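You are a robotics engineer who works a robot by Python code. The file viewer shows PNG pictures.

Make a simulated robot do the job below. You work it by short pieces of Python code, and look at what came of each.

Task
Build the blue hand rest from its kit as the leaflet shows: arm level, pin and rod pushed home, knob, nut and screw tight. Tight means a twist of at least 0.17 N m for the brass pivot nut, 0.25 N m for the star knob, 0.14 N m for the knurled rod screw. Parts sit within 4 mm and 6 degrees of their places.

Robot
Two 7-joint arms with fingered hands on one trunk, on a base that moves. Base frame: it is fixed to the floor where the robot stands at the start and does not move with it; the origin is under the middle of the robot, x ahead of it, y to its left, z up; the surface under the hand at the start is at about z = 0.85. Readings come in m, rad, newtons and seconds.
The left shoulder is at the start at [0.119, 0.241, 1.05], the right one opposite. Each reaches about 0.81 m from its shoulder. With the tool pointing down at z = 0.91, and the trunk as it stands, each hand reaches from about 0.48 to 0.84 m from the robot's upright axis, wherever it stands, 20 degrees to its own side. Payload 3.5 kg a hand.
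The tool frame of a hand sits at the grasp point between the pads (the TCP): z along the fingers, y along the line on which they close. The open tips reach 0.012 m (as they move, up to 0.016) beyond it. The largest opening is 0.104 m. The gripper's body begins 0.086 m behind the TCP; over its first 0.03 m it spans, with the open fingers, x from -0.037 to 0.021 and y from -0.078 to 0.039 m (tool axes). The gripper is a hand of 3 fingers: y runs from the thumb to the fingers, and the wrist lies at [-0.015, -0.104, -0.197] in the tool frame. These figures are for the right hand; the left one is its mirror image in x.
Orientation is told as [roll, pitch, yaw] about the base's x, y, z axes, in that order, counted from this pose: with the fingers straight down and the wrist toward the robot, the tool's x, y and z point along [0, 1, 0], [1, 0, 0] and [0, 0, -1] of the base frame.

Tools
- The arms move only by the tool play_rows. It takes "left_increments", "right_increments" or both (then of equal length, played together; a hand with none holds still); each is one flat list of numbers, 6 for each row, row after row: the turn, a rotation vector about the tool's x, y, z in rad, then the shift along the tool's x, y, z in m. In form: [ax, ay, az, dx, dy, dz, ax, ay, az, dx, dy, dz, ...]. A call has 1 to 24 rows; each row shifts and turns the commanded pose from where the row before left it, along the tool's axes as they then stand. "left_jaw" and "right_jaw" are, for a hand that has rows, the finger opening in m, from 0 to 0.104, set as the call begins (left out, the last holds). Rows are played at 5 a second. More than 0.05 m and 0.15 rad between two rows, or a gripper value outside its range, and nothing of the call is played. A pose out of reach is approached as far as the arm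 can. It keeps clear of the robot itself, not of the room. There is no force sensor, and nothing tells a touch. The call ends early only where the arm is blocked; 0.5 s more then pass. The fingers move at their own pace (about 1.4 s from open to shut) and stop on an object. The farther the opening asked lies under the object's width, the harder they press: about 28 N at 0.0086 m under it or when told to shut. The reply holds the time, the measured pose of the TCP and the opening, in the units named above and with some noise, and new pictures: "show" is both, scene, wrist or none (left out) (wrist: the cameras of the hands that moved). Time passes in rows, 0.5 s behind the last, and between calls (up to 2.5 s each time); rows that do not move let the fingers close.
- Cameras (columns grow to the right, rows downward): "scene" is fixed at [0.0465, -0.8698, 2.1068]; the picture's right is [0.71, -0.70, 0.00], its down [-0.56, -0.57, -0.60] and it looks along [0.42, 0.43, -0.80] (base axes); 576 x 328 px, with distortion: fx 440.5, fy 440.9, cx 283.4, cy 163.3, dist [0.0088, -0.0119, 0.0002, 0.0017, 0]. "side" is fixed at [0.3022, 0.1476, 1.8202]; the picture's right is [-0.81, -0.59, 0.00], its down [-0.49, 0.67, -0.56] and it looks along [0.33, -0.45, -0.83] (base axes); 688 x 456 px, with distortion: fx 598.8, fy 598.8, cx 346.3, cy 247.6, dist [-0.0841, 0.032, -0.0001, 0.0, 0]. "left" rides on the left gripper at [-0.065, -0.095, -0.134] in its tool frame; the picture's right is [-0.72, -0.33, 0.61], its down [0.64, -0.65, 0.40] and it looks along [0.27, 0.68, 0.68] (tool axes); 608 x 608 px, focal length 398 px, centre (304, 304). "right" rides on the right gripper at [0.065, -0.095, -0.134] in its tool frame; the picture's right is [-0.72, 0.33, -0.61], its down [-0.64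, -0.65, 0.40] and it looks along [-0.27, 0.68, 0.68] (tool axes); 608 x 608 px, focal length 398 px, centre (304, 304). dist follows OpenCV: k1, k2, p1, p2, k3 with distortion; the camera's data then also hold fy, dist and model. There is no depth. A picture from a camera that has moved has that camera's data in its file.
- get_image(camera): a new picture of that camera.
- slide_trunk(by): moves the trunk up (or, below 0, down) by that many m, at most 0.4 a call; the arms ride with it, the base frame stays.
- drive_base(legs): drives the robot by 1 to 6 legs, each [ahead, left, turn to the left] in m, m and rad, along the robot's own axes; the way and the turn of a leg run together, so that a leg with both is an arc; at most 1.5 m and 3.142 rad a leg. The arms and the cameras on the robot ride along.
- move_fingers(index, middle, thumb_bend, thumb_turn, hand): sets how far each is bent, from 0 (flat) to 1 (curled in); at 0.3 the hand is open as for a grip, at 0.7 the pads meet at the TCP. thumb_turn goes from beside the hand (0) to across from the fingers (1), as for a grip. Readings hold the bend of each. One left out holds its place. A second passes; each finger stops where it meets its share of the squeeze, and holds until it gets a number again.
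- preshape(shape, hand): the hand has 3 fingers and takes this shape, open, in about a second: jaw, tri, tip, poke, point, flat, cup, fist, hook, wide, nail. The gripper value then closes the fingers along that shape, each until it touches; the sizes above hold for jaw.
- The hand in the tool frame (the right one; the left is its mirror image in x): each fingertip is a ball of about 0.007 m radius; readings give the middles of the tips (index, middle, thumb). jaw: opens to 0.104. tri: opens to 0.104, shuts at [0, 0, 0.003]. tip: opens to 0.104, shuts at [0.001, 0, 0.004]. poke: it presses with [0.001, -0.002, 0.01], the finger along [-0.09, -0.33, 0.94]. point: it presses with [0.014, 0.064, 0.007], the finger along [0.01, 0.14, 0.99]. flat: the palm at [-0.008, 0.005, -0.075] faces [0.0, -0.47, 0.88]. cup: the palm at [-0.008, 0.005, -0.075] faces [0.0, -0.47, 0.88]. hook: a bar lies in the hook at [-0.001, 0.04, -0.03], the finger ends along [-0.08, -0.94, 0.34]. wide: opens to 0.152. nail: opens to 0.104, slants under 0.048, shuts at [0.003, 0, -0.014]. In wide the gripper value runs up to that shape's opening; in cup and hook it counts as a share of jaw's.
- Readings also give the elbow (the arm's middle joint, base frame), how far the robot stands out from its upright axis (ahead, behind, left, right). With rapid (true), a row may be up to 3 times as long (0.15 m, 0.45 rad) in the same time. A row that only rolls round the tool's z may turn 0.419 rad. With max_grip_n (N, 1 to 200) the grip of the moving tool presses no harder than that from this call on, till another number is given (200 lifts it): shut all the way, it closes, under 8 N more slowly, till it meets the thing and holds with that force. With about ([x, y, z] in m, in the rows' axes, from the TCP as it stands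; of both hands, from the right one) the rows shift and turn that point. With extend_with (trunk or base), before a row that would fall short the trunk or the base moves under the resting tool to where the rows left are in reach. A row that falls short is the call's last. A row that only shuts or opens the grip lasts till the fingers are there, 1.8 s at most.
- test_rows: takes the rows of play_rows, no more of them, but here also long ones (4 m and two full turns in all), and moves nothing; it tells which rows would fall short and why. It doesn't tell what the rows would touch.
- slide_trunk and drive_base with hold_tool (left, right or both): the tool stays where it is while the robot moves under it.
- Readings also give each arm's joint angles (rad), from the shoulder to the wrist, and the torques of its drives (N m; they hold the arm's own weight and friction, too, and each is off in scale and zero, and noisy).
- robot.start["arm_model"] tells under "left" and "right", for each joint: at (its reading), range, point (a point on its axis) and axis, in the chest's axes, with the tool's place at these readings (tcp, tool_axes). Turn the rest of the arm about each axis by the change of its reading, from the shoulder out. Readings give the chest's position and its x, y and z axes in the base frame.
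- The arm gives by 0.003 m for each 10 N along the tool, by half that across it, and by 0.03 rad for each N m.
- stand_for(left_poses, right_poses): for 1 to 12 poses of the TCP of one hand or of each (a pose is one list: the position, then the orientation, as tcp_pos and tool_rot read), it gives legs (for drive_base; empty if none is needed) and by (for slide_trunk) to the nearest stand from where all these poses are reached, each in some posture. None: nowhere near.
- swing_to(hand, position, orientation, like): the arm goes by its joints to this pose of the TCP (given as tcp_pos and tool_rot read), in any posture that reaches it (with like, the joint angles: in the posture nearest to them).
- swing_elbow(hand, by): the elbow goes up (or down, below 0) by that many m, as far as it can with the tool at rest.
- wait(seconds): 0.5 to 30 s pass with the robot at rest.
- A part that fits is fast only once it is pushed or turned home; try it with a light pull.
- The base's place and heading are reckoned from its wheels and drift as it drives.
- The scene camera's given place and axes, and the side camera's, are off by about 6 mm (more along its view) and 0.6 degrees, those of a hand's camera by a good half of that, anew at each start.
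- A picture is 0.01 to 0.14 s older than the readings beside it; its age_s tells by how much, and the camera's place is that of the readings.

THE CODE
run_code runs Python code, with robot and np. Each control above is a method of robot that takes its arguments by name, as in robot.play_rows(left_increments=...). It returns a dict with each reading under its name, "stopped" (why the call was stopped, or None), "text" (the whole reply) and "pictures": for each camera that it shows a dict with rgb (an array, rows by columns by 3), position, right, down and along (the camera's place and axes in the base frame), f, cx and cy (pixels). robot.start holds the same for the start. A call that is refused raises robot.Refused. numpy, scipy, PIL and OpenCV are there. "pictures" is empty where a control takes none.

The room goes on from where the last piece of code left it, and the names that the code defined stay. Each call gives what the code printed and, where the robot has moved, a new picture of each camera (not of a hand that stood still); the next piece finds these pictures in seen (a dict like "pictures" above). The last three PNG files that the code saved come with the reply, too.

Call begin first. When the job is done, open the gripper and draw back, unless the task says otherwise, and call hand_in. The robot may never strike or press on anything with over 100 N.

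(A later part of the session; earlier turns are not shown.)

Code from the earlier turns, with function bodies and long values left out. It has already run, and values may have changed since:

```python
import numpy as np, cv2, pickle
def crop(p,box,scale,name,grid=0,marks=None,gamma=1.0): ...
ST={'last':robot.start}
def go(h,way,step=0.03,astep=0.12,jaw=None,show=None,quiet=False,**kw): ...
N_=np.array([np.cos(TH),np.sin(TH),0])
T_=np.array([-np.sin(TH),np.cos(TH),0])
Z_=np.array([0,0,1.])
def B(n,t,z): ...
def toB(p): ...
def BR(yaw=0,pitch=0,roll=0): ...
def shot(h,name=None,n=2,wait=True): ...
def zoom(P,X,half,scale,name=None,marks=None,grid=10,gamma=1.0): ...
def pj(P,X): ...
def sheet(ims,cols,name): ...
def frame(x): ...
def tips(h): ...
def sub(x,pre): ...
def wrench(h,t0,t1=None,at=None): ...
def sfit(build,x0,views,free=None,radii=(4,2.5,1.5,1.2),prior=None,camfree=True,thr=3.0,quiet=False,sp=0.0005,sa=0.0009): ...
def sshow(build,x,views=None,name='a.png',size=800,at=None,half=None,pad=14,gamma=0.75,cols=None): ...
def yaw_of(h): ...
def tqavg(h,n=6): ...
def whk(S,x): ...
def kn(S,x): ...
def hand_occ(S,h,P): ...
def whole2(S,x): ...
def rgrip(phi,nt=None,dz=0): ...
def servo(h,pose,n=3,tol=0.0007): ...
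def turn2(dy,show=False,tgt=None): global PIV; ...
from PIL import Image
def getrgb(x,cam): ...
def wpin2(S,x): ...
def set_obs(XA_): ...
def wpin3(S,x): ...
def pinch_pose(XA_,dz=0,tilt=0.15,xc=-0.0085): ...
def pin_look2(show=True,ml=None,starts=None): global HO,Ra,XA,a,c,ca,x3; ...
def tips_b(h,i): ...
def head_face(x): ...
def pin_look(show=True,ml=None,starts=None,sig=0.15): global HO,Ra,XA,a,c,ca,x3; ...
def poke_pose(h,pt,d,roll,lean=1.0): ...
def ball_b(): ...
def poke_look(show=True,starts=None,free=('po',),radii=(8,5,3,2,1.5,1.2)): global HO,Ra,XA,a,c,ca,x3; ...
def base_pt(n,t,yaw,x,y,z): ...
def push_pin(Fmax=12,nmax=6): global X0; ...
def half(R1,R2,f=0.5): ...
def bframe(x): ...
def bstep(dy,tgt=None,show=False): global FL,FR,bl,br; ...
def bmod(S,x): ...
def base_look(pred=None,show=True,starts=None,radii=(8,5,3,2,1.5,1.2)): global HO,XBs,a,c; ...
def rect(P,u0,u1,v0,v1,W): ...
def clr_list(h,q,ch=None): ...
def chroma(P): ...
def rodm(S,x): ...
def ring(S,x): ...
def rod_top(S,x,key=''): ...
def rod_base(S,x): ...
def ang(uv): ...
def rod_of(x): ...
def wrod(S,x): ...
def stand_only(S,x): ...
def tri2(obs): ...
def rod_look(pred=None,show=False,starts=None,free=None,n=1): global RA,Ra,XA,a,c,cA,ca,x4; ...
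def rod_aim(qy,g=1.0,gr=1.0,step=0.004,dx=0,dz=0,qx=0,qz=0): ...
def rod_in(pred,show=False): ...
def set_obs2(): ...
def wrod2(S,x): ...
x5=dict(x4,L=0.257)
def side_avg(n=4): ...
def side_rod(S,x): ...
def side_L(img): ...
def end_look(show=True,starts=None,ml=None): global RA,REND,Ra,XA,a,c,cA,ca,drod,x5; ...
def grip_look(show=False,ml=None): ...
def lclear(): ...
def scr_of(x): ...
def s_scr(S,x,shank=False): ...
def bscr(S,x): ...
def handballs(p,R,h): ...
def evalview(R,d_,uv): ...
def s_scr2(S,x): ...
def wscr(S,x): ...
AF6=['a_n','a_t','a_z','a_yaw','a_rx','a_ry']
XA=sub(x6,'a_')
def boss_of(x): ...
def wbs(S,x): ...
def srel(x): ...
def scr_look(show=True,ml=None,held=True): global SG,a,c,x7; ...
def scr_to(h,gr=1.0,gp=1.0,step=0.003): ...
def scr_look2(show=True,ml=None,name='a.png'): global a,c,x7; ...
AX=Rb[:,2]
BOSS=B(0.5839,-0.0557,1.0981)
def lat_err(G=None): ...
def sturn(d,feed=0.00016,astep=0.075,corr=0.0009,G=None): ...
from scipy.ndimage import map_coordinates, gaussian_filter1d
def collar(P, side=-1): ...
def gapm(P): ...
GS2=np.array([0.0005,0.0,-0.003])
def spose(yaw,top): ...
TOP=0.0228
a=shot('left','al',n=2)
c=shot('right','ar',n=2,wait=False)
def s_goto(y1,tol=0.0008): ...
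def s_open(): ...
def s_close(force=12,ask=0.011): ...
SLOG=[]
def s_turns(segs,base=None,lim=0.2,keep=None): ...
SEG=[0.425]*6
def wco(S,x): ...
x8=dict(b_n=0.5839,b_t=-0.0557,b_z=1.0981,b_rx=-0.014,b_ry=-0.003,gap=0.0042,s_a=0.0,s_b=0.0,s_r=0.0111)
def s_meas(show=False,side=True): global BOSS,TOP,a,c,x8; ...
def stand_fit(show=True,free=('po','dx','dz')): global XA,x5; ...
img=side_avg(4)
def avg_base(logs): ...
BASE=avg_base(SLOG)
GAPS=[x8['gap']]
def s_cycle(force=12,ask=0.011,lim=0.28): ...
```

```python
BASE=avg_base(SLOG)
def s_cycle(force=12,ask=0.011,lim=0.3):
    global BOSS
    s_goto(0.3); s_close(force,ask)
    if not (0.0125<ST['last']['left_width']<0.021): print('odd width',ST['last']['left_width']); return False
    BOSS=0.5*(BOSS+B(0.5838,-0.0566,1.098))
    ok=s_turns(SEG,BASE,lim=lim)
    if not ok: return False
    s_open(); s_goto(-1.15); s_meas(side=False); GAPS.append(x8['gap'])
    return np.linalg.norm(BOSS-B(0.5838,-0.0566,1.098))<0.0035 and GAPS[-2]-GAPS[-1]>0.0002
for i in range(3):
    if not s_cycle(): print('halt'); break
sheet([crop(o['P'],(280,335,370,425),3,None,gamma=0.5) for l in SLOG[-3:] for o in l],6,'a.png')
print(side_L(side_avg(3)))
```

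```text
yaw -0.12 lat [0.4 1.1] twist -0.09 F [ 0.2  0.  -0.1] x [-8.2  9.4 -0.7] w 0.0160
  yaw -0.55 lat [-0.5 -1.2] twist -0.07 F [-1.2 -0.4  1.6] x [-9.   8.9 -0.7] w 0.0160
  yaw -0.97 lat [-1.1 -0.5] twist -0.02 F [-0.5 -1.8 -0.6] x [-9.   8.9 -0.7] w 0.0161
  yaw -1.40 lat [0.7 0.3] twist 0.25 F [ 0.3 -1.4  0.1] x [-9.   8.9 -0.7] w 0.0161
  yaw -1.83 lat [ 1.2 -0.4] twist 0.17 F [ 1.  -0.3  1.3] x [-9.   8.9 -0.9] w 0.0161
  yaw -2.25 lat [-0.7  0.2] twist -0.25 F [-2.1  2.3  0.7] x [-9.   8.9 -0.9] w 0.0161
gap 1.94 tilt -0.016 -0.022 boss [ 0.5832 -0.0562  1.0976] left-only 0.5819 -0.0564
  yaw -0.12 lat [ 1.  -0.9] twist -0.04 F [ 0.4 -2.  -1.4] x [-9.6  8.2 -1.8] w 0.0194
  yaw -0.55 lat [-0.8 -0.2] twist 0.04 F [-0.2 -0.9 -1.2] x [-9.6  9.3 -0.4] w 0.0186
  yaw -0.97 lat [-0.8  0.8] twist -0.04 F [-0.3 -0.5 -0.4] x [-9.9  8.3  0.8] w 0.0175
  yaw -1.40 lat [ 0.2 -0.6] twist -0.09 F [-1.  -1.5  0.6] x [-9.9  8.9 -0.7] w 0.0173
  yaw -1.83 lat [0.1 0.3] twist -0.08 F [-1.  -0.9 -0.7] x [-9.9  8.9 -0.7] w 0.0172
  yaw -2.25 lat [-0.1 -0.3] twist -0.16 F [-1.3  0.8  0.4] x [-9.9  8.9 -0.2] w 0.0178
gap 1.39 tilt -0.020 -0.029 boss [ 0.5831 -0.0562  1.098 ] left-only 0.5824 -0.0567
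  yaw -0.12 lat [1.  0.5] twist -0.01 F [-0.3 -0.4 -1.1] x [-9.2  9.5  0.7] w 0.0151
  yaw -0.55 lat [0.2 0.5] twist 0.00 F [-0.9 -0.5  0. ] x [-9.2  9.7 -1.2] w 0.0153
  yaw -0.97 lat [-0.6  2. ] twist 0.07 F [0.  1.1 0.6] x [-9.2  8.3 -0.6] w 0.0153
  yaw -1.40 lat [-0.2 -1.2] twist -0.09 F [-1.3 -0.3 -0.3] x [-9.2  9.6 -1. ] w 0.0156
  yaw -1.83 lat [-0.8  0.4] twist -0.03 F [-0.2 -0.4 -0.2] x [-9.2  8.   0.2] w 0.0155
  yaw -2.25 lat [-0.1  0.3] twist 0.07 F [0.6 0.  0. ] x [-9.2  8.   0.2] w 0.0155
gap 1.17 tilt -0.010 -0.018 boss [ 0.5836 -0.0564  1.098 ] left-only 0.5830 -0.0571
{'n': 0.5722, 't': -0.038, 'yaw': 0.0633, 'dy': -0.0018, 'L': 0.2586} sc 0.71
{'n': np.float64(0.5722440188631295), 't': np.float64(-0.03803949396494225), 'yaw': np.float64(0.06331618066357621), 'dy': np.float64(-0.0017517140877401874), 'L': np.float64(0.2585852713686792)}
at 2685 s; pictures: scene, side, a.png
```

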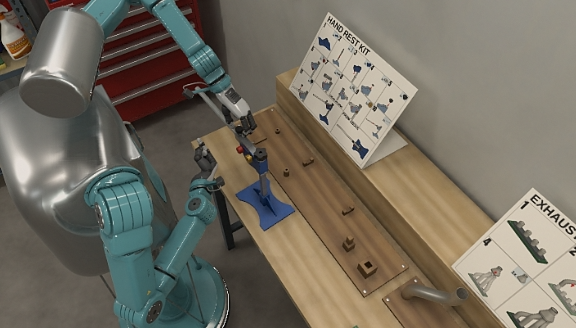

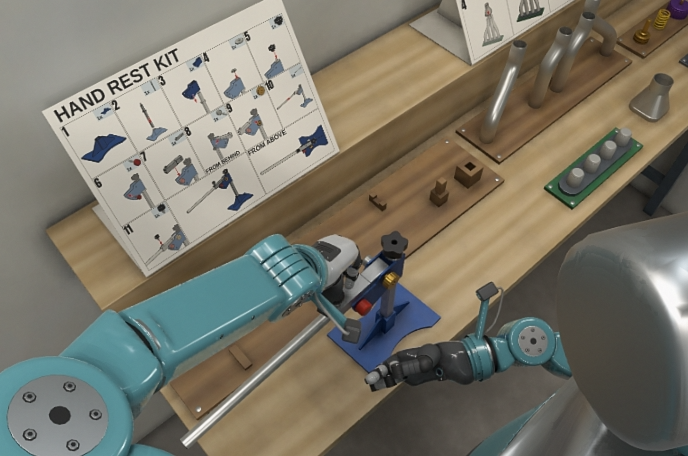

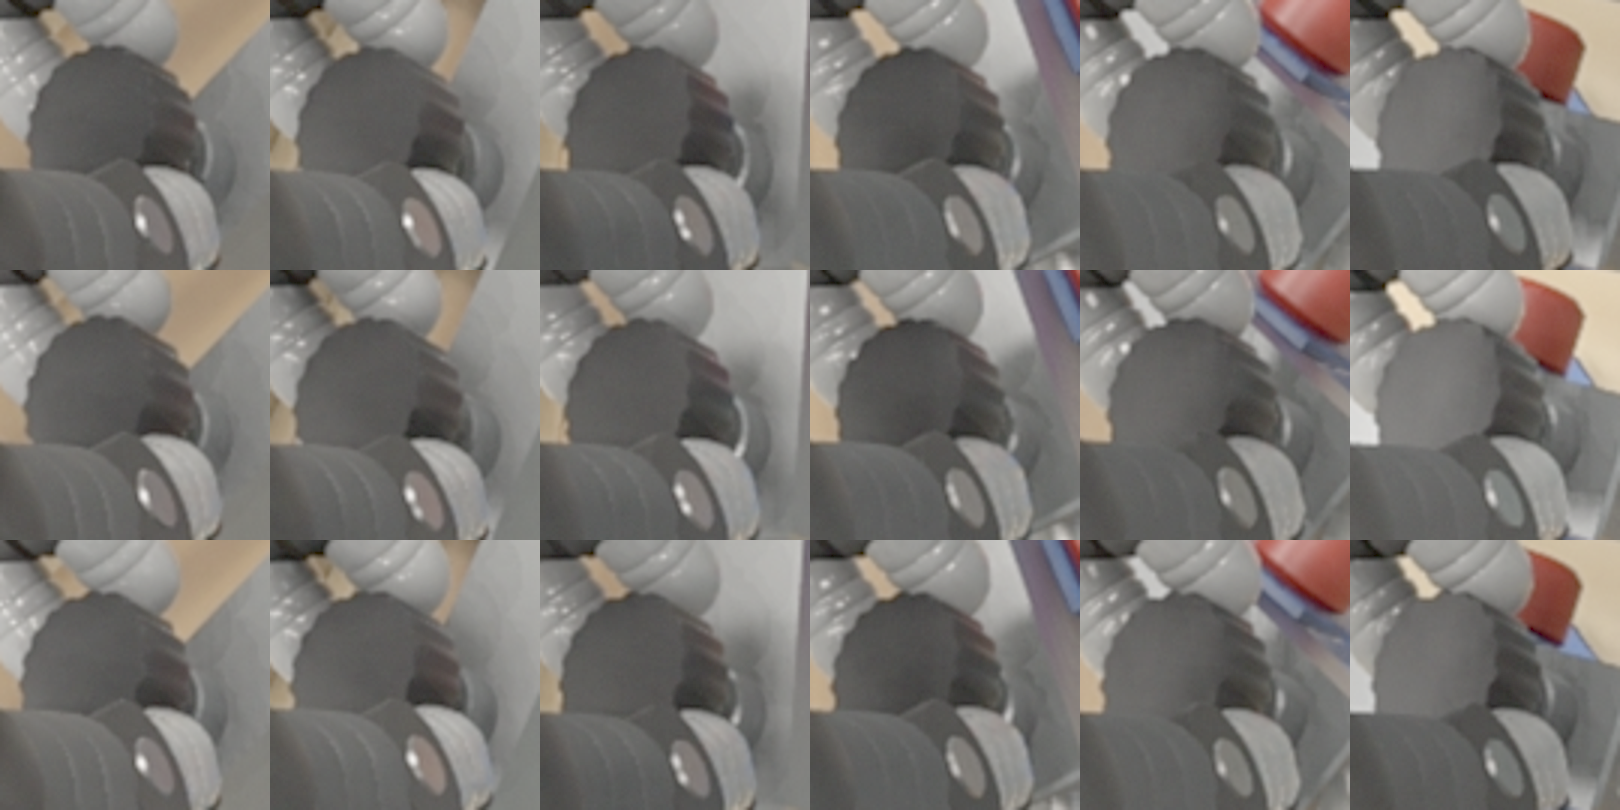

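```python
s_goto(-1.9)
img=side_avg(6); sl=side_L(img)
Image.fromarray(np.clip(np.asarray(img if not isinstance(img,dict) else img['rgb']),0,255).astype(np.uint8)).crop((160,220,440,456)).resize((1120,944),Image.BICUBIC).save('b.png')
s_goto(-1.15)
BASE=avg_base(SLOG)
if abs(sl['L']-0.2553)<0.0012:
    print(s_cycle())
    sheet([crop(o['P'],(280,335,370,425),3,None,gamma=0.5) for l in SLOG[-1:] for o in l],6,'a.png')
```

```text
{'n': 0.5743, 't': -0.0352, 'yaw': 0.042, 'dy': -0.0004, 'L': 0.2559} sc 0.75
  yaw -0.12 lat [ 0.6 -0.1] twist -0.03 F [ 0.9 -0.8 -0.8] x [-9.4  8.6  0.2] w 0.0165
  yaw -0.55 lat [1.2 0.6] twist -0.07 F [0.5 1.3 0.2] x [-9.4  7.8  0.2] w 0.0185
  yaw -0.97 lat [-0.9 -0.8] twist 0.06 F [ 1.4 -0.1 -2.6] x [-7.8  9.3  0.2] w 0.0167
  yaw -1.40 lat [-1. -1.] twist 0.10 F [ 1.2 -0.5 -1.3] x [-8.2  9.   0.2] w 0.0151
  yaw -1.83 lat [-0.8 -0.5] twist 0.07 F [ 0.6 -1.5 -3. ] x [-7.9  8.7  0.2] w 0.0171
  yaw -2.25 lat [-0.4 -1. ] twist 0.14 F [ 0.6 -2.2 -1.8] x [-7.9  7.4  0.3] w 0.0176
gap 0.78 tilt -0.011 -0.025 boss [ 0.5835 -0.0562  1.0976] left-only 0.5825 -0.0565
True
at 2730 s; pictures: scene, side, b.png, a.png
```

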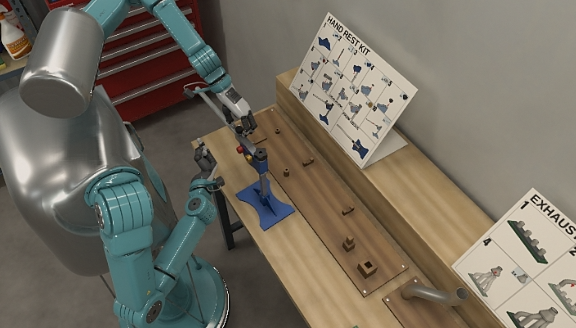

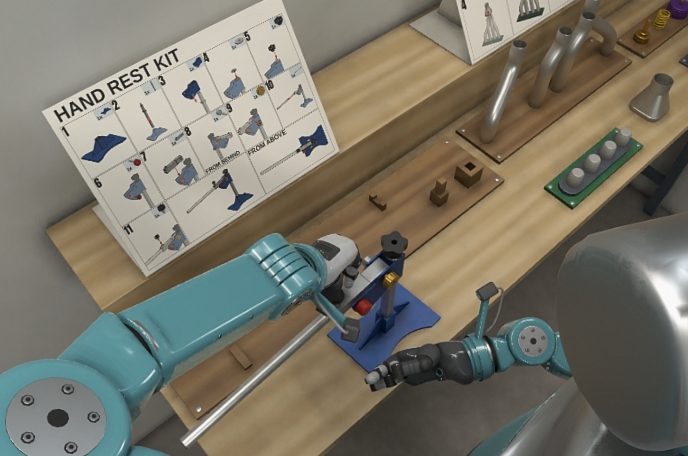

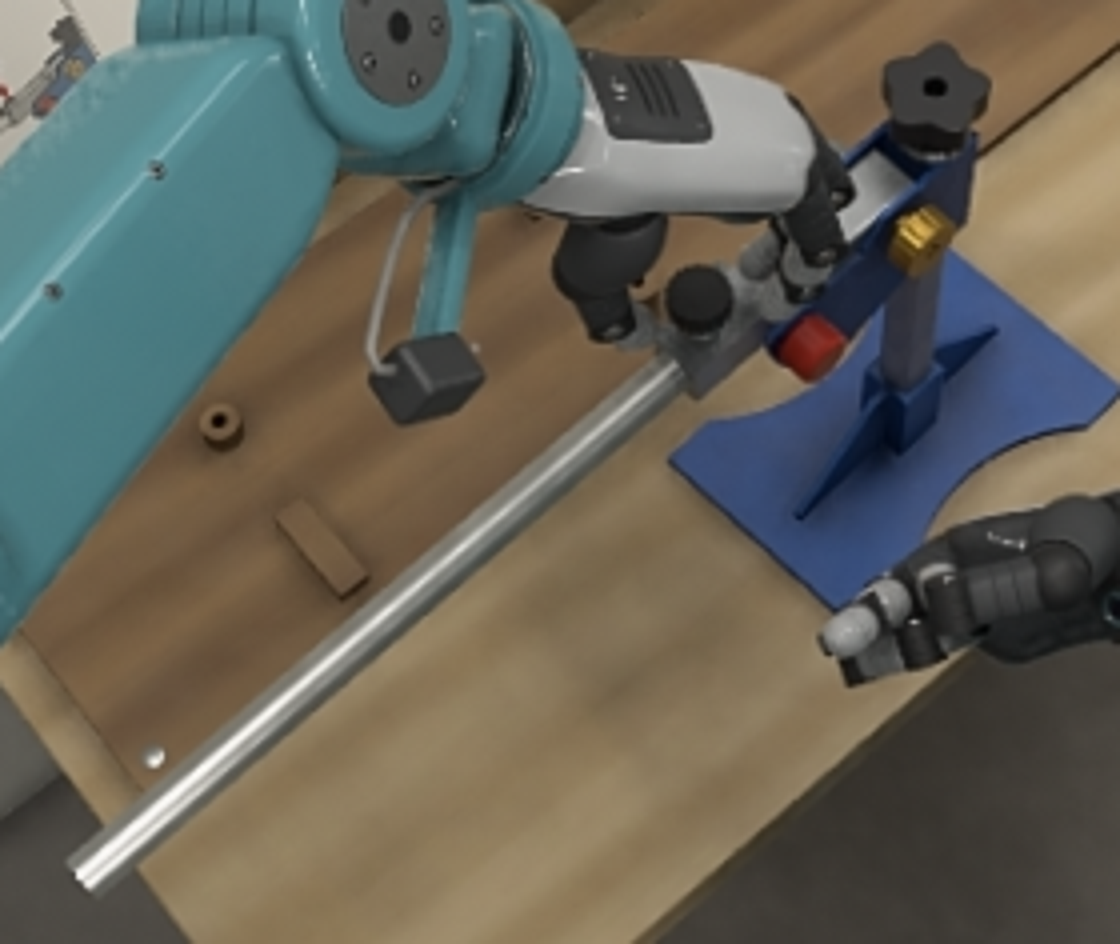

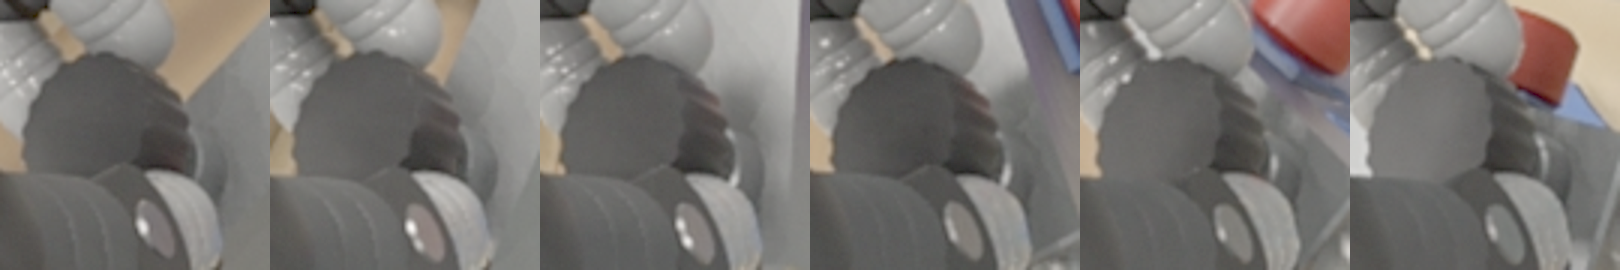

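```python
p_,R_=spose(-1.15,TOP)
go('left',[(p_+Z_*0.03,R_),(p_+Z_*0.06+N_*0.06+T_*0.04,BR(-0.6))],step=0.015,quiet=True); lclear()
for i in range(3):
    img=side_avg(6); sl=side_L(img)
```

```text
elbow [0.465 0.279 1.485] margin 0.39 {'upper': (0.34, 'rod'), 'fore': (0.228, 'brk'), 'wrist': (0.191, 'brk'), 'palm': (0.131, 'brk'), 'cam': (0.179, 'brk')}
{'n': 0.572, 't': -0.0341, 'yaw': 0.0603, 'dy': 0.0005, 'L': 0.2546} sc 0.75
{'n': 0.5721, 't': -0.0342, 'yaw': 0.0604, 'dy': 0.0005, 'L': 0.2547} sc 0.74
{'n': 0.5721, 't': -0.0347, 'yaw': 0.0634, 'dy': -0.0026, 'L': 0.2552} sc 0.75
at 2732 s; pictures: scene, left, side
```

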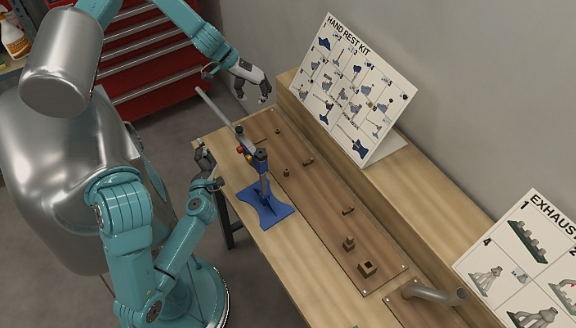

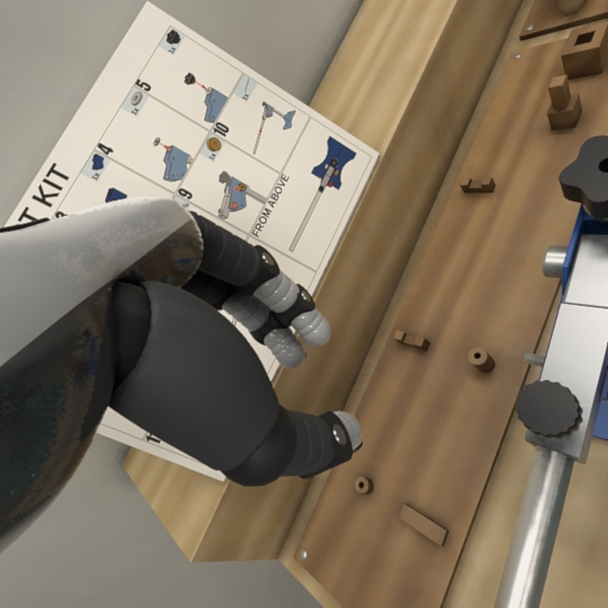

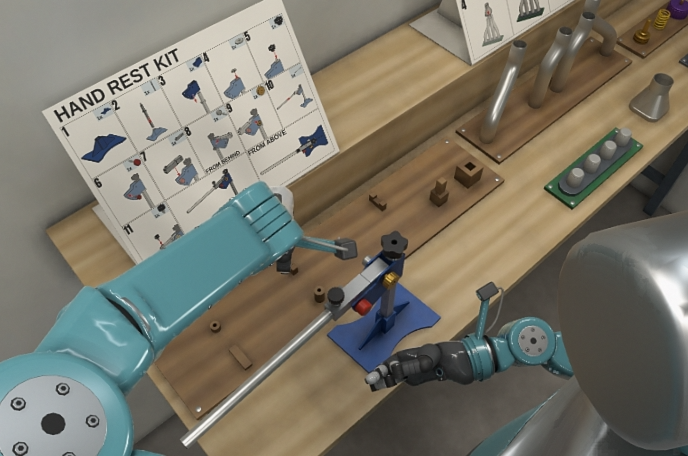

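```python
go('left',[(p_+Z_*0.04,R_),(p_+Z_*0.015,R_)],step=0.015,quiet=True); servo('left',(p_+Z_*0.015,R_))
go('left',[(p_,R_)],step=0.005,quiet=True); print(servo('left',(p_,R_))); s_meas(side=False)
from scipy.ndimage import uniform_filter1d
from scipy.optimize import least_squares
def rim(P,g0=None):
    # outline of the head's top face in polar form, in the tool's x,y plane
    p,R=P['tool']; g=np.array([0.0,0.0,-0.003]) if g0 is None else np.array(g0)
    im=np.log(np.asarray(P['rgb'],float).mean(2)+8)
    th=np.linspace(0,2*np.pi,360,endpoint=False)
    for it,span in enumerate((0.0035,0.002,0.0012)):
        rr=np.linspace(0.011-span,0.011+span,61)
        X=p+(g[None,None]+rr[:,None,None]*np.stack([np.cos(th),np.sin(th),0*th],1)[None])@R.T
        uv=pj(P,X.reshape(-1,3)); v=map_coordinates(im,[uv[:,1],uv[:,0]],order=3).reshape(61,360)
        d=np.abs(gaussian_filter1d(gaussian_filter1d(v,1.0,axis=1,mode='wrap'),0.00025/(rr[1]-rr[0]),axis=0,order=1))
        w=d**4; r=(w*rr[:,None]).sum(0)/w.sum(0); s=d.max(0)/(rr[1]-rr[0])*1e-3
        u=uv.reshape(61,360,2)[30]
        ok=(s>0.12)&~((u[:,1]>388)&(u[:,0]<345)) if P['read']['left_width']<0.025 else (s>0.12)
        f=least_squares(lambda q:(r-0.011-q[0]*np.cos(th)-q[1]*np.sin(th))[ok]*1000,[0,0],loss='soft_l1',f_scale=0.3)
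        if it<2: g[:2]+=f.x
    res=r-0.011-f.x[0]*np.cos(th)-f.x[1]*np.sin(th)
    return th,res,ok&(np.abs(res)<0.0008),g
th,res,ok,g=rim(a); print(g,ok.sum())
print([(N,round(abs((res*np.exp(-1j*N*th))[ok].mean())*1e3,3)) for N in range(12,24)])
```

```text
[-0.3  0.3 -0.8]
gap 0.83 tilt -0.017 -0.022 boss [ 0.5844 -0.0565  1.0979] left-only 0.5834 -0.0572
[ 0.0001 -0.0002 -0.003 ] 345
[(12, np.float64(0.01)), (13, np.float64(0.028)), (14, np.float64(0.021)), (15, np.float64(0.038)), (16, np.float64(0.027)), (17, np.float64(0.031)), (18, np.float64(0.111)), (19, np.float64(0.022)), (20, np.float64(0.036)), (21, np.float64(0.01)), (22, np.float64(0.024)), (23, np.float64(0.011))]
at 2743 s; pictures: scene, left, side
```

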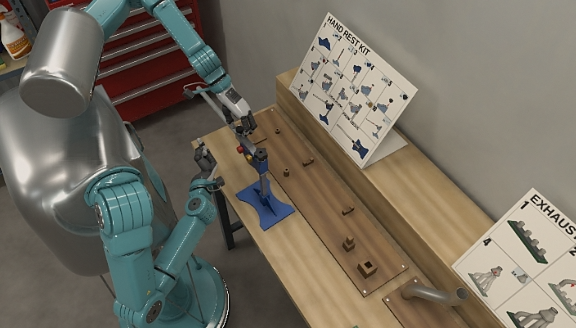

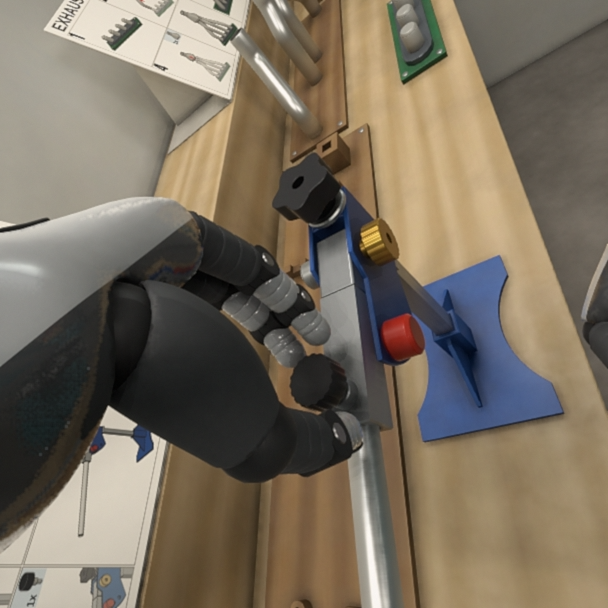

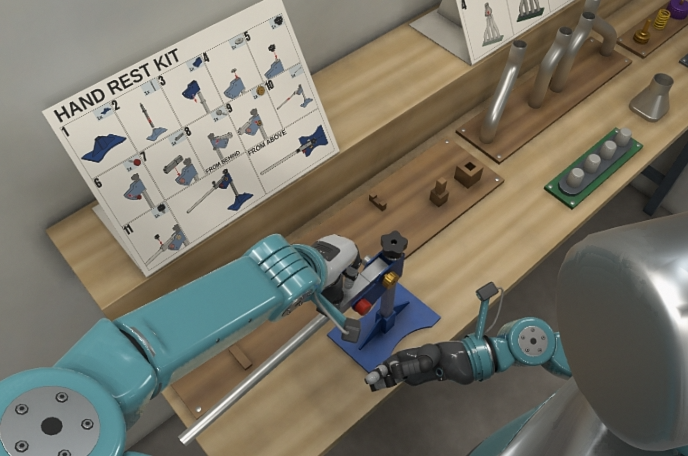

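```python
def sph(P):
    th,res,ok,g=rim(P)
    hp=res-uniform_filter1d(np.where(ok,res,0),20,mode='wrap')/np.maximum(uniform_filter1d(ok.astype(float),20,mode='wrap'),0.2)
    z=(hp*np.exp(-18j*th))[ok].mean(); return -np.angle(z)/18,abs(z)*1e3,g
for l in SLOG[-5:]:
    print([ '%.3f(%.2f)'%sph(o['P'])[:2] for o in l])
    print('    ',[tuple((sph(o['P'])[2][:2]*1000).round(1).tolist()) for o in l])
```

```text
['-0.066(0.09)', '-0.020(0.05)', '-0.045(0.05)', '-0.076(0.05)', '-0.058(0.06)', '-0.062(0.05)']
     [(1.9, 0.6), (2.0, 0.6), (2.0, 0.7), (2.2, 0.7), (2.3, 0.8), (2.3, 0.8)]
['0.027(0.08)', '0.054(0.07)', '0.028(0.10)', '0.035(0.11)', '0.021(0.09)', '0.000(0.05)']
     [(-0.5, 1.8), (-0.1, 1.8), (-0.0, 1.9), (-0.0, 1.7), (-0.2, 1.6), (-0.2, 2.0)]
['0.052(0.10)', '0.069(0.08)', '0.061(0.10)', '0.024(0.09)', '-0.020(0.06)', '-0.030(0.08)']
     [(-0.0, 2.0), (0.2, 1.9), (0.2, 1.7), (0.0, 1.4), (-0.3, 1.4), (0.2, 1.9)]
['0.029(0.10)', '0.001(0.08)', '0.064(0.08)', '0.023(0.11)', '0.024(0.07)', '0.029(0.04)']
     [(0.9, 1.7), (0.9, 1.8), (1.1, 1.7), (0.8, 1.4), (0.7, 1.7), (0.7, 1.9)]
['-0.094(0.09)', '-0.078(0.09)', '-0.083(0.10)', '-0.084(0.09)', '-0.077(0.07)', '-0.100(0.05)']
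     [(0.8, 1.4), (0.7, 1.7), (1.3, 1.4), (1.4, 0.9), (2.0, 1.6), (1.9, 1.7)]
at 2743 s; pictures: none, as the robot has not moved
```

```python
BASE=avg_base(SLOG); BY=0.3-0.425*np.arange(1,7)
def tq_base(yaw):
    T=np.array([b['tq'] for b in BASE]); return np.array([np.polyval(np.polyfit(BY,T[:,j],3),yaw) for j in range(7)])
FLOG=[]
def wrapf(x): return (x+np.pi/18)%(2*np.pi/18)-np.pi/18
def s_fine(n=12,d=0.2125,laglim=0.09,xlim=0.003,nq=2):
    out=[]; ph0=[sph(shot('left',n=2))[0]]; lag=0; prev=ph0[0]; ref=[0.0]
    for k in range(n):
        e=sturn(d,G=GS2,astep=0.075,corr=0.0012)
        t_=tqavg('left',nq)[0]; r=ST['last']; tp=np.array(r['left_fingertips']); y=yaw_of('left')
        w=wrench('left',tq_base(y),t_,at=BOSS+AX*TOP)
        P=shot('left',n=2,wait=False); ph,amp,g=sph(P); lag+=-wrapf(ph-prev); prev=ph
        out.append(dict(yaw=y,tq=t_,tips=tp,P=P,lag=lag))
        print('  yaw %.2f lat %s twist %.2f F %s x %s w %.4f lag %.3f(%.2f) g %s'%(y,(toB(e)[:2]*1000).round(1),-w[5],w[:3].round(1),(tp[:,0]*1000).round(1),r['left_width'],lag,amp,(g[:2]*1000).round(1)))
        if abs(tp[2,0])>xlim or r['left_width']<0.0115 or np.linalg.norm(e)>0.003 or abs(lag-np.median(ref))>laglim: print('STOP'); FLOG.append(out); return False
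        ref.append(lag)
    FLOG.append(out); return True
s_goto(0.3); s_close(); tips('left')
ok=s_fine()
if ok:
    s_open(); s_goto(-1.15); s_meas(side=False)
sheet([crop(o['P'],(280,335,370,425),3,None,gamma=0.5) for o in FLOG[-1]],6,'a.png')
```

```text
tri w 0.0179 [[-0.0091, 0.0147, 0.0046], [0.009, 0.0148, 0.0037], [0.0, -0.0144, 0.0017]] [0.65, 0.64, 0.63, 1.0]
  yaw 0.09 lat [ 0.4 -1.2] twist 0.08 F [ 1.5 -1.6 -2.9] x [-9.1  9.  -1. ] w 0.0174 lag 0.051(0.07) g [-0.5  0.1]
  yaw -0.12 lat [-0.4  0.8] twist 0.06 F [ 0.1 -0.6 -0.2] x [-9.1  9.  -1. ] w 0.0175 lag 0.054(0.09) g [-0.5  0. ]
  yaw -0.34 lat [-0.9  0.5] twist -0.08 F [-0.7 -1.5 -0.3] x [-9.1  9.  -1. ] w 0.0175 lag 0.052(0.09) g [-0.4  0.1]
  yaw -0.55 lat [-1.1 -0. ] twist -0.06 F [-1.4  0.2  1.4] x [-9.1  9.  -1. ] w 0.0174 lag 0.051(0.09) g [-0.5  0. ]
  yaw -0.76 lat [-1.5  0.2] twist 0.09 F [ 0.2 -1.4 -0.3] x [-7.8  9.9  0.2] w 0.0162 lag 0.024(0.08) g [0.3 0. ]
  yaw -0.97 lat [0.4 0.7] twist -0.02 F [-0.1 -0.7 -0.2] x [-7.8  9.9  0.2] w 0.0169 lag 0.019(0.09) g [ 0.3 -0. ]
  yaw -1.19 lat [0.2 1.5] twist 0.16 F [ 1.  -0.4 -0.9] x [-7.8 10.2 -1.2] w 0.0174 lag 0.060(0.09) g [0.2 0.1]
  yaw -1.40 lat [ 0.5 -0.1] twist 0.01 F [ 0.2 -1.2  0.4] x [-8.3  7.7 -0.1] w 0.0181 lag 0.030(0.09) g [ 0.4 -0. ]
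  yaw -1.61 lat [ 0.1 -1.1] twist -0.14 F [-1.4  0.1  0.4] x [-8.3  7.7 -0.1] w 0.0185 lag 0.041(0.09) g [ 0.4 -0. ]
  yaw -1.83 lat [1.2 0.9] twist -0.00 F [-0.2  1.1  1. ] x [-8.3  7.7 -0.1] w 0.0185 lag 0.047(0.11) g [0.4 0. ]
  yaw -2.04 lat [ 0.2 -1.4] twist 0.11 F [ 0.5 -0.1 -0.5] x [-9.   7.7 -1.8] w 0.0167 lag 0.098(0.10) g [-0.   0.2]
  yaw -2.25 lat [-0.1  0.3] twist 0.02 F [-0.3 -1.4 -0.6] x [-9.2  8.9 -1.3] w 0.0172 lag 0.098(0.09) g [0.3 0.4]
gap 0.72 tilt -0.003 -0.009 boss [ 0.5831 -0.0564  1.0976] left-only 0.5820 -0.0567
at 2790 s; pictures: scene, side, a.png
```

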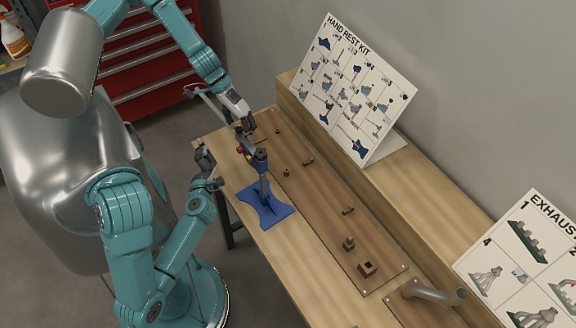

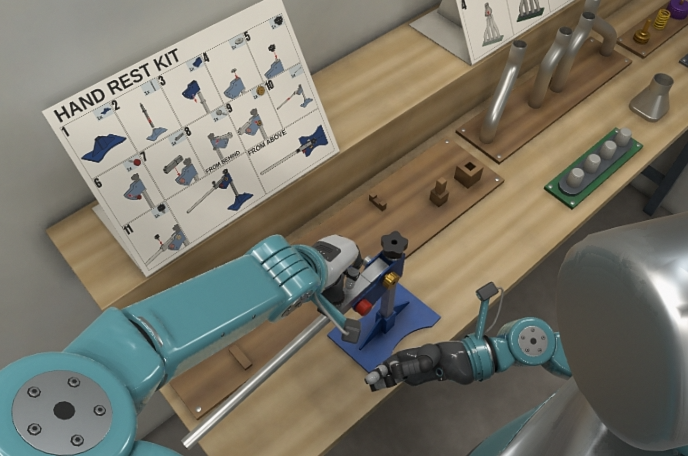

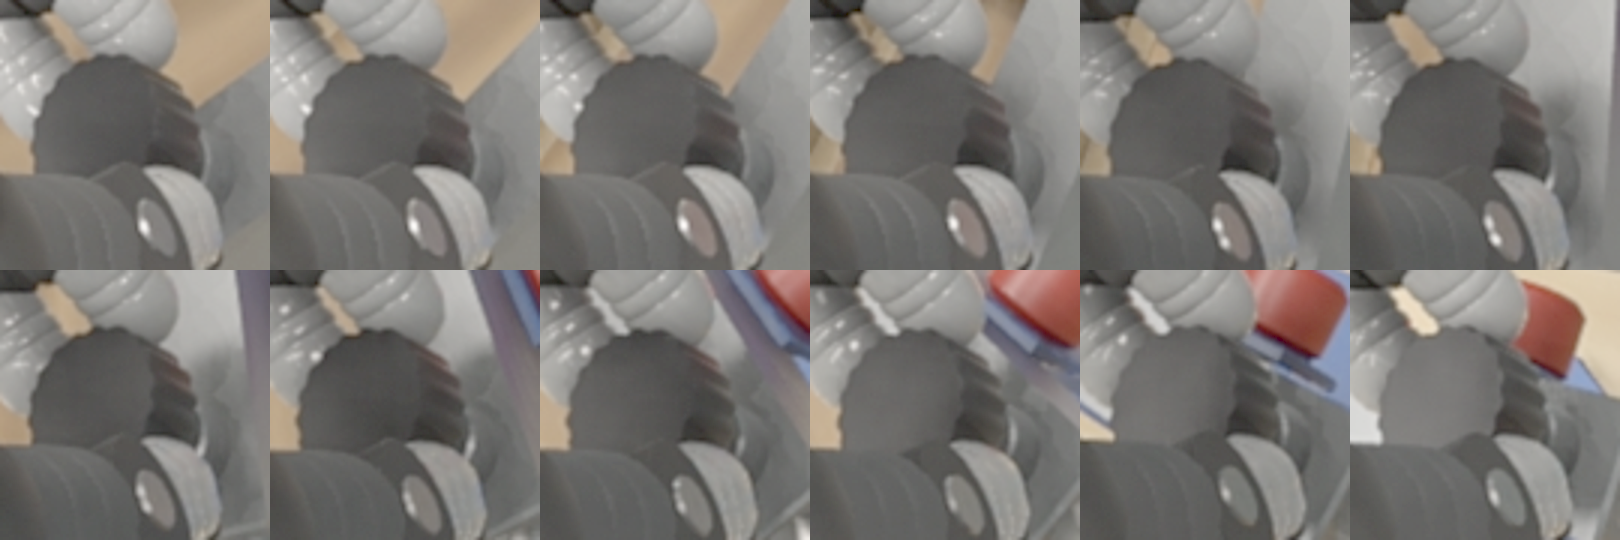

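```python
c_prev=c
s_goto(0.3); s_close(); tips('left'); BOSS=0.5*(BOSS+B(0.5835,-0.0566,1.098))
ok=s_fine()
if ok:
    s_open(); s_goto(-1.15); s_meas(side=False)
    sheet([zoom(P,BOSS+Z_*0.006,45,8,gamma=0.7) for P in (c_prev,c)],2,'b.png')
sheet([crop(o['P'],(280,335,370,425),3,None,gamma=0.5) for o in FLOG[-1]],6,'a.png')
```

```text
tri w 0.0165 [[-0.0091, 0.0148, 0.0039], [0.0093, 0.0143, 0.0041], [0.0002, -0.0149, 0.0029]] [0.64, 0.64, 0.63, 1.0]
  yaw 0.09 lat [ 1.1 -0. ] twist -0.06 F [ 1.2 -2.8 -2.8] x [-9.1  8.5 -1.2] w 0.0174 lag 0.094(0.10) g [-0.3  2.6]
STOP
at 2802 s; pictures: scene, left, side, a.png
```

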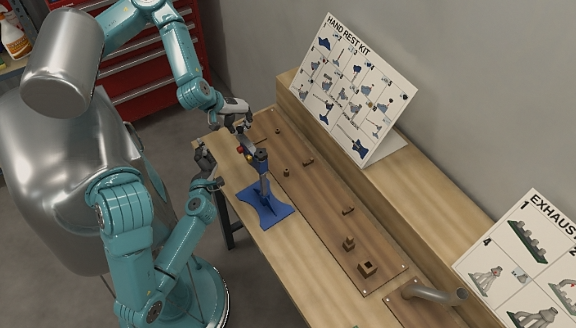

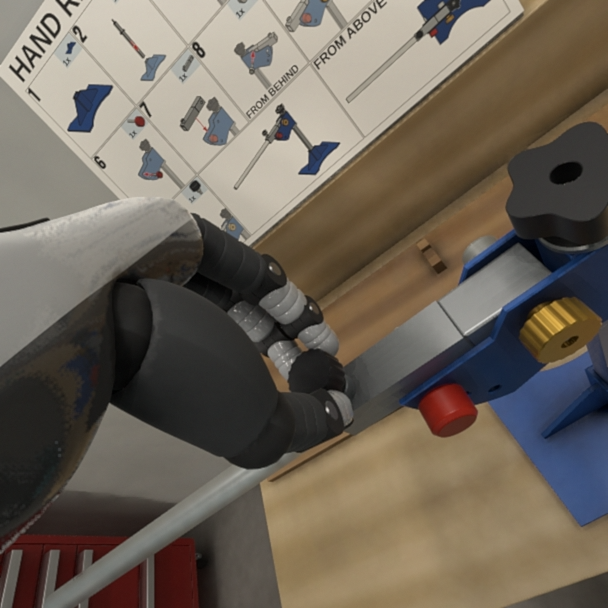

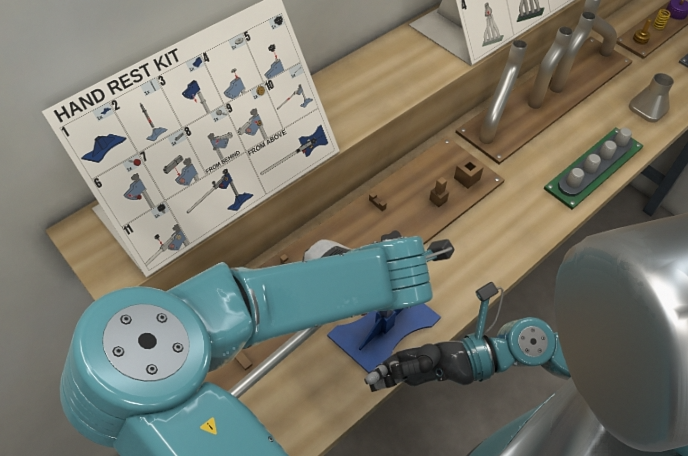

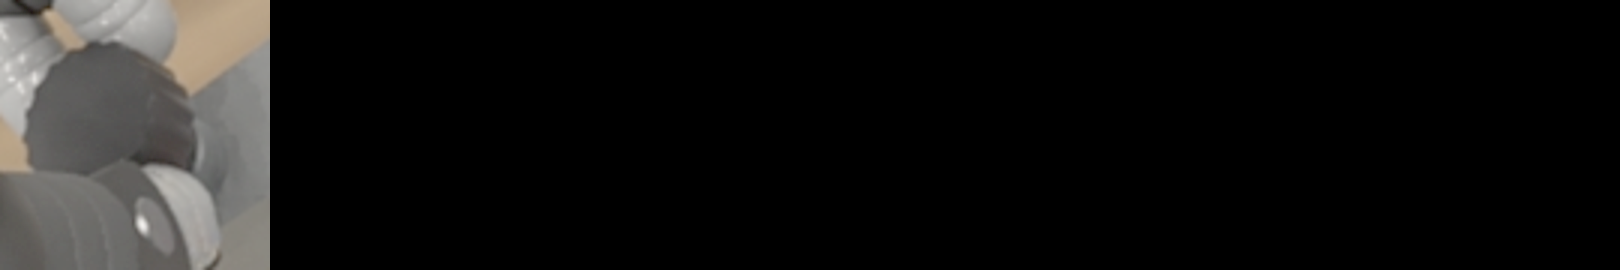

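```python
ok=s_fine(n=11,laglim=0.11)
if ok:
    s_open(); s_goto(-1.15); s_meas(side=False)
    sheet([zoom(P,BOSS+Z_*0.006,45,8,gamma=0.7) for P in (c_prev,c)],2,'b.png')
sheet([crop(o['P'],(280,335,370,425),3,None,gamma=0.5) for o in FLOG[-1]],6,'a.png')
```

```text
yaw -0.12 lat [ 1.2 -0.2] twist 0.07 F [-0.5 -2.1 -1.8] x [-8.9  8.5 -0.9] w 0.0174 lag -0.010(0.09) g [-0.1  2.7]
  yaw -0.34 lat [-0.4 -0.4] twist -0.06 F [-1.6 -1.9 -0.5] x [-8.9  8.5 -0.9] w 0.0174 lag -0.007(0.09) g [-0.2  2.6]
  yaw -0.55 lat [-0.3 -0.2] twist 0.00 F [-2.1 -0.5  0.2] x [-8.9  8.5 -0.9] w 0.0174 lag -0.016(0.09) g [-0.1  2.6]
  yaw -0.76 lat [ 0.2 -0.6] twist -0.05 F [-1.1 -1.9 -0.7] x [-8.9  9.5  1.4] w 0.0157 lag -0.047(0.09) g [0.5 2.3]
  yaw -0.97 lat [ 0.1 -0.7] twist 0.12 F [ 0.6 -2.5 -1.2] x [-8.9  9.2 -0.2] w 0.0155 lag 0.035(0.09) g [0.1 2. ]
  yaw -1.19 lat [-0.5  0.9] twist 0.19 F [ 1.  -2.3 -2.5] x [-7.9  9.  -0.4] w 0.0172 lag 0.111(0.11) g [0.3 2.1]
STOP
at 2816 s; pictures: scene, left, side, a.png
```

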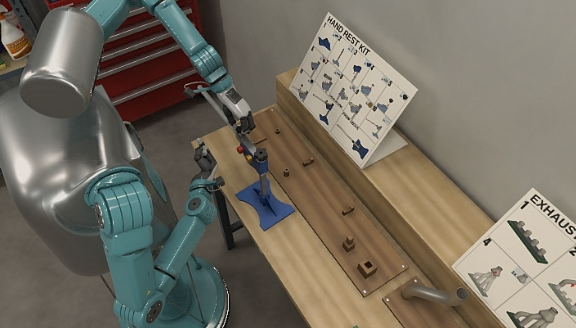

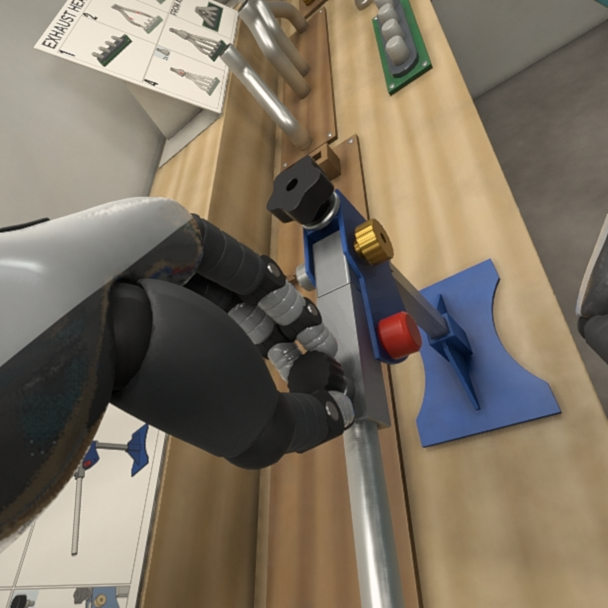

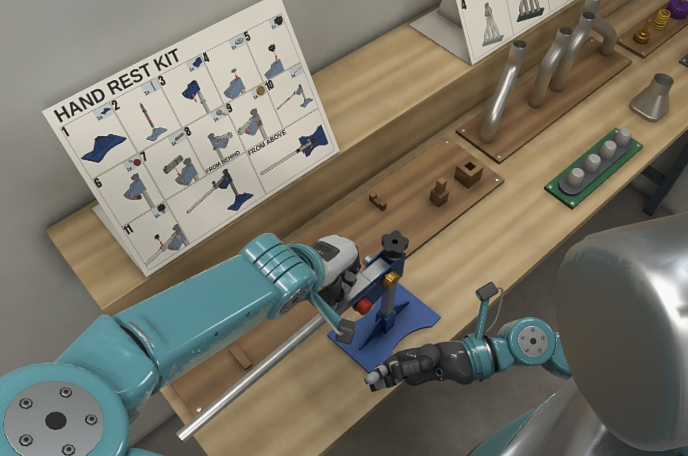

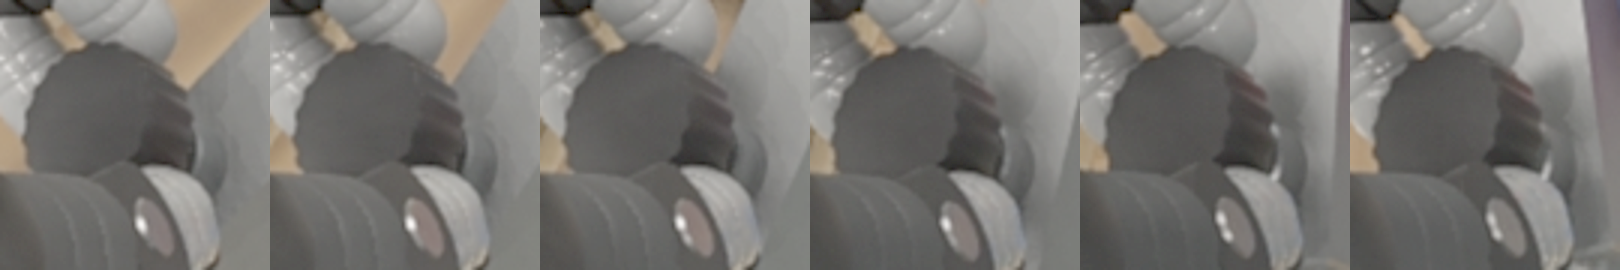

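```python
ok=s_fine(n=4,d=0.106,laglim=0.2,nq=3)
c=shot('right','ar',n=2)
sheet([zoom(P,BOSS+Z_*0.006,45,8,gamma=0.7) for P in (c_prev,c)],2,'b.png')
sheet([crop(o['P'],(280,335,370,425),4,None,gamma=0.5) for o in FLOG[-1]],4,'a.png')
```

```text
yaw -1.29 lat [-0.2  0.5] twist 0.27 F [ 0.5 -2.1 -1.8] x [-7.9  9.  -0.1] w 0.0162 lag 0.026(0.10) g [0.6 2.1]
  yaw -1.40 lat [0.1 0.2] twist 0.18 F [-0.4 -1.4 -1.3] x [-7.9 10.  -0.1] w 0.0160 lag 0.082(0.10) g [0.9 2. ]
  yaw -1.51 lat [0.5 0.7] twist 0.24 F [-0.7 -1.5 -2.3] x [-7.9 10.  -0.1] w 0.0159 lag 0.129(0.10) g [0.9 2. ]
  yaw -1.61 lat [-1.7  0.7] twist 0.23 F [-1.6 -0.8 -2.1] x [-7.9 10.  -0.1] w 0.0159 lag 0.185(0.08) g [1.1 2.1]
at 2826 s; pictures: scene, left, side, b.png, a.png
```

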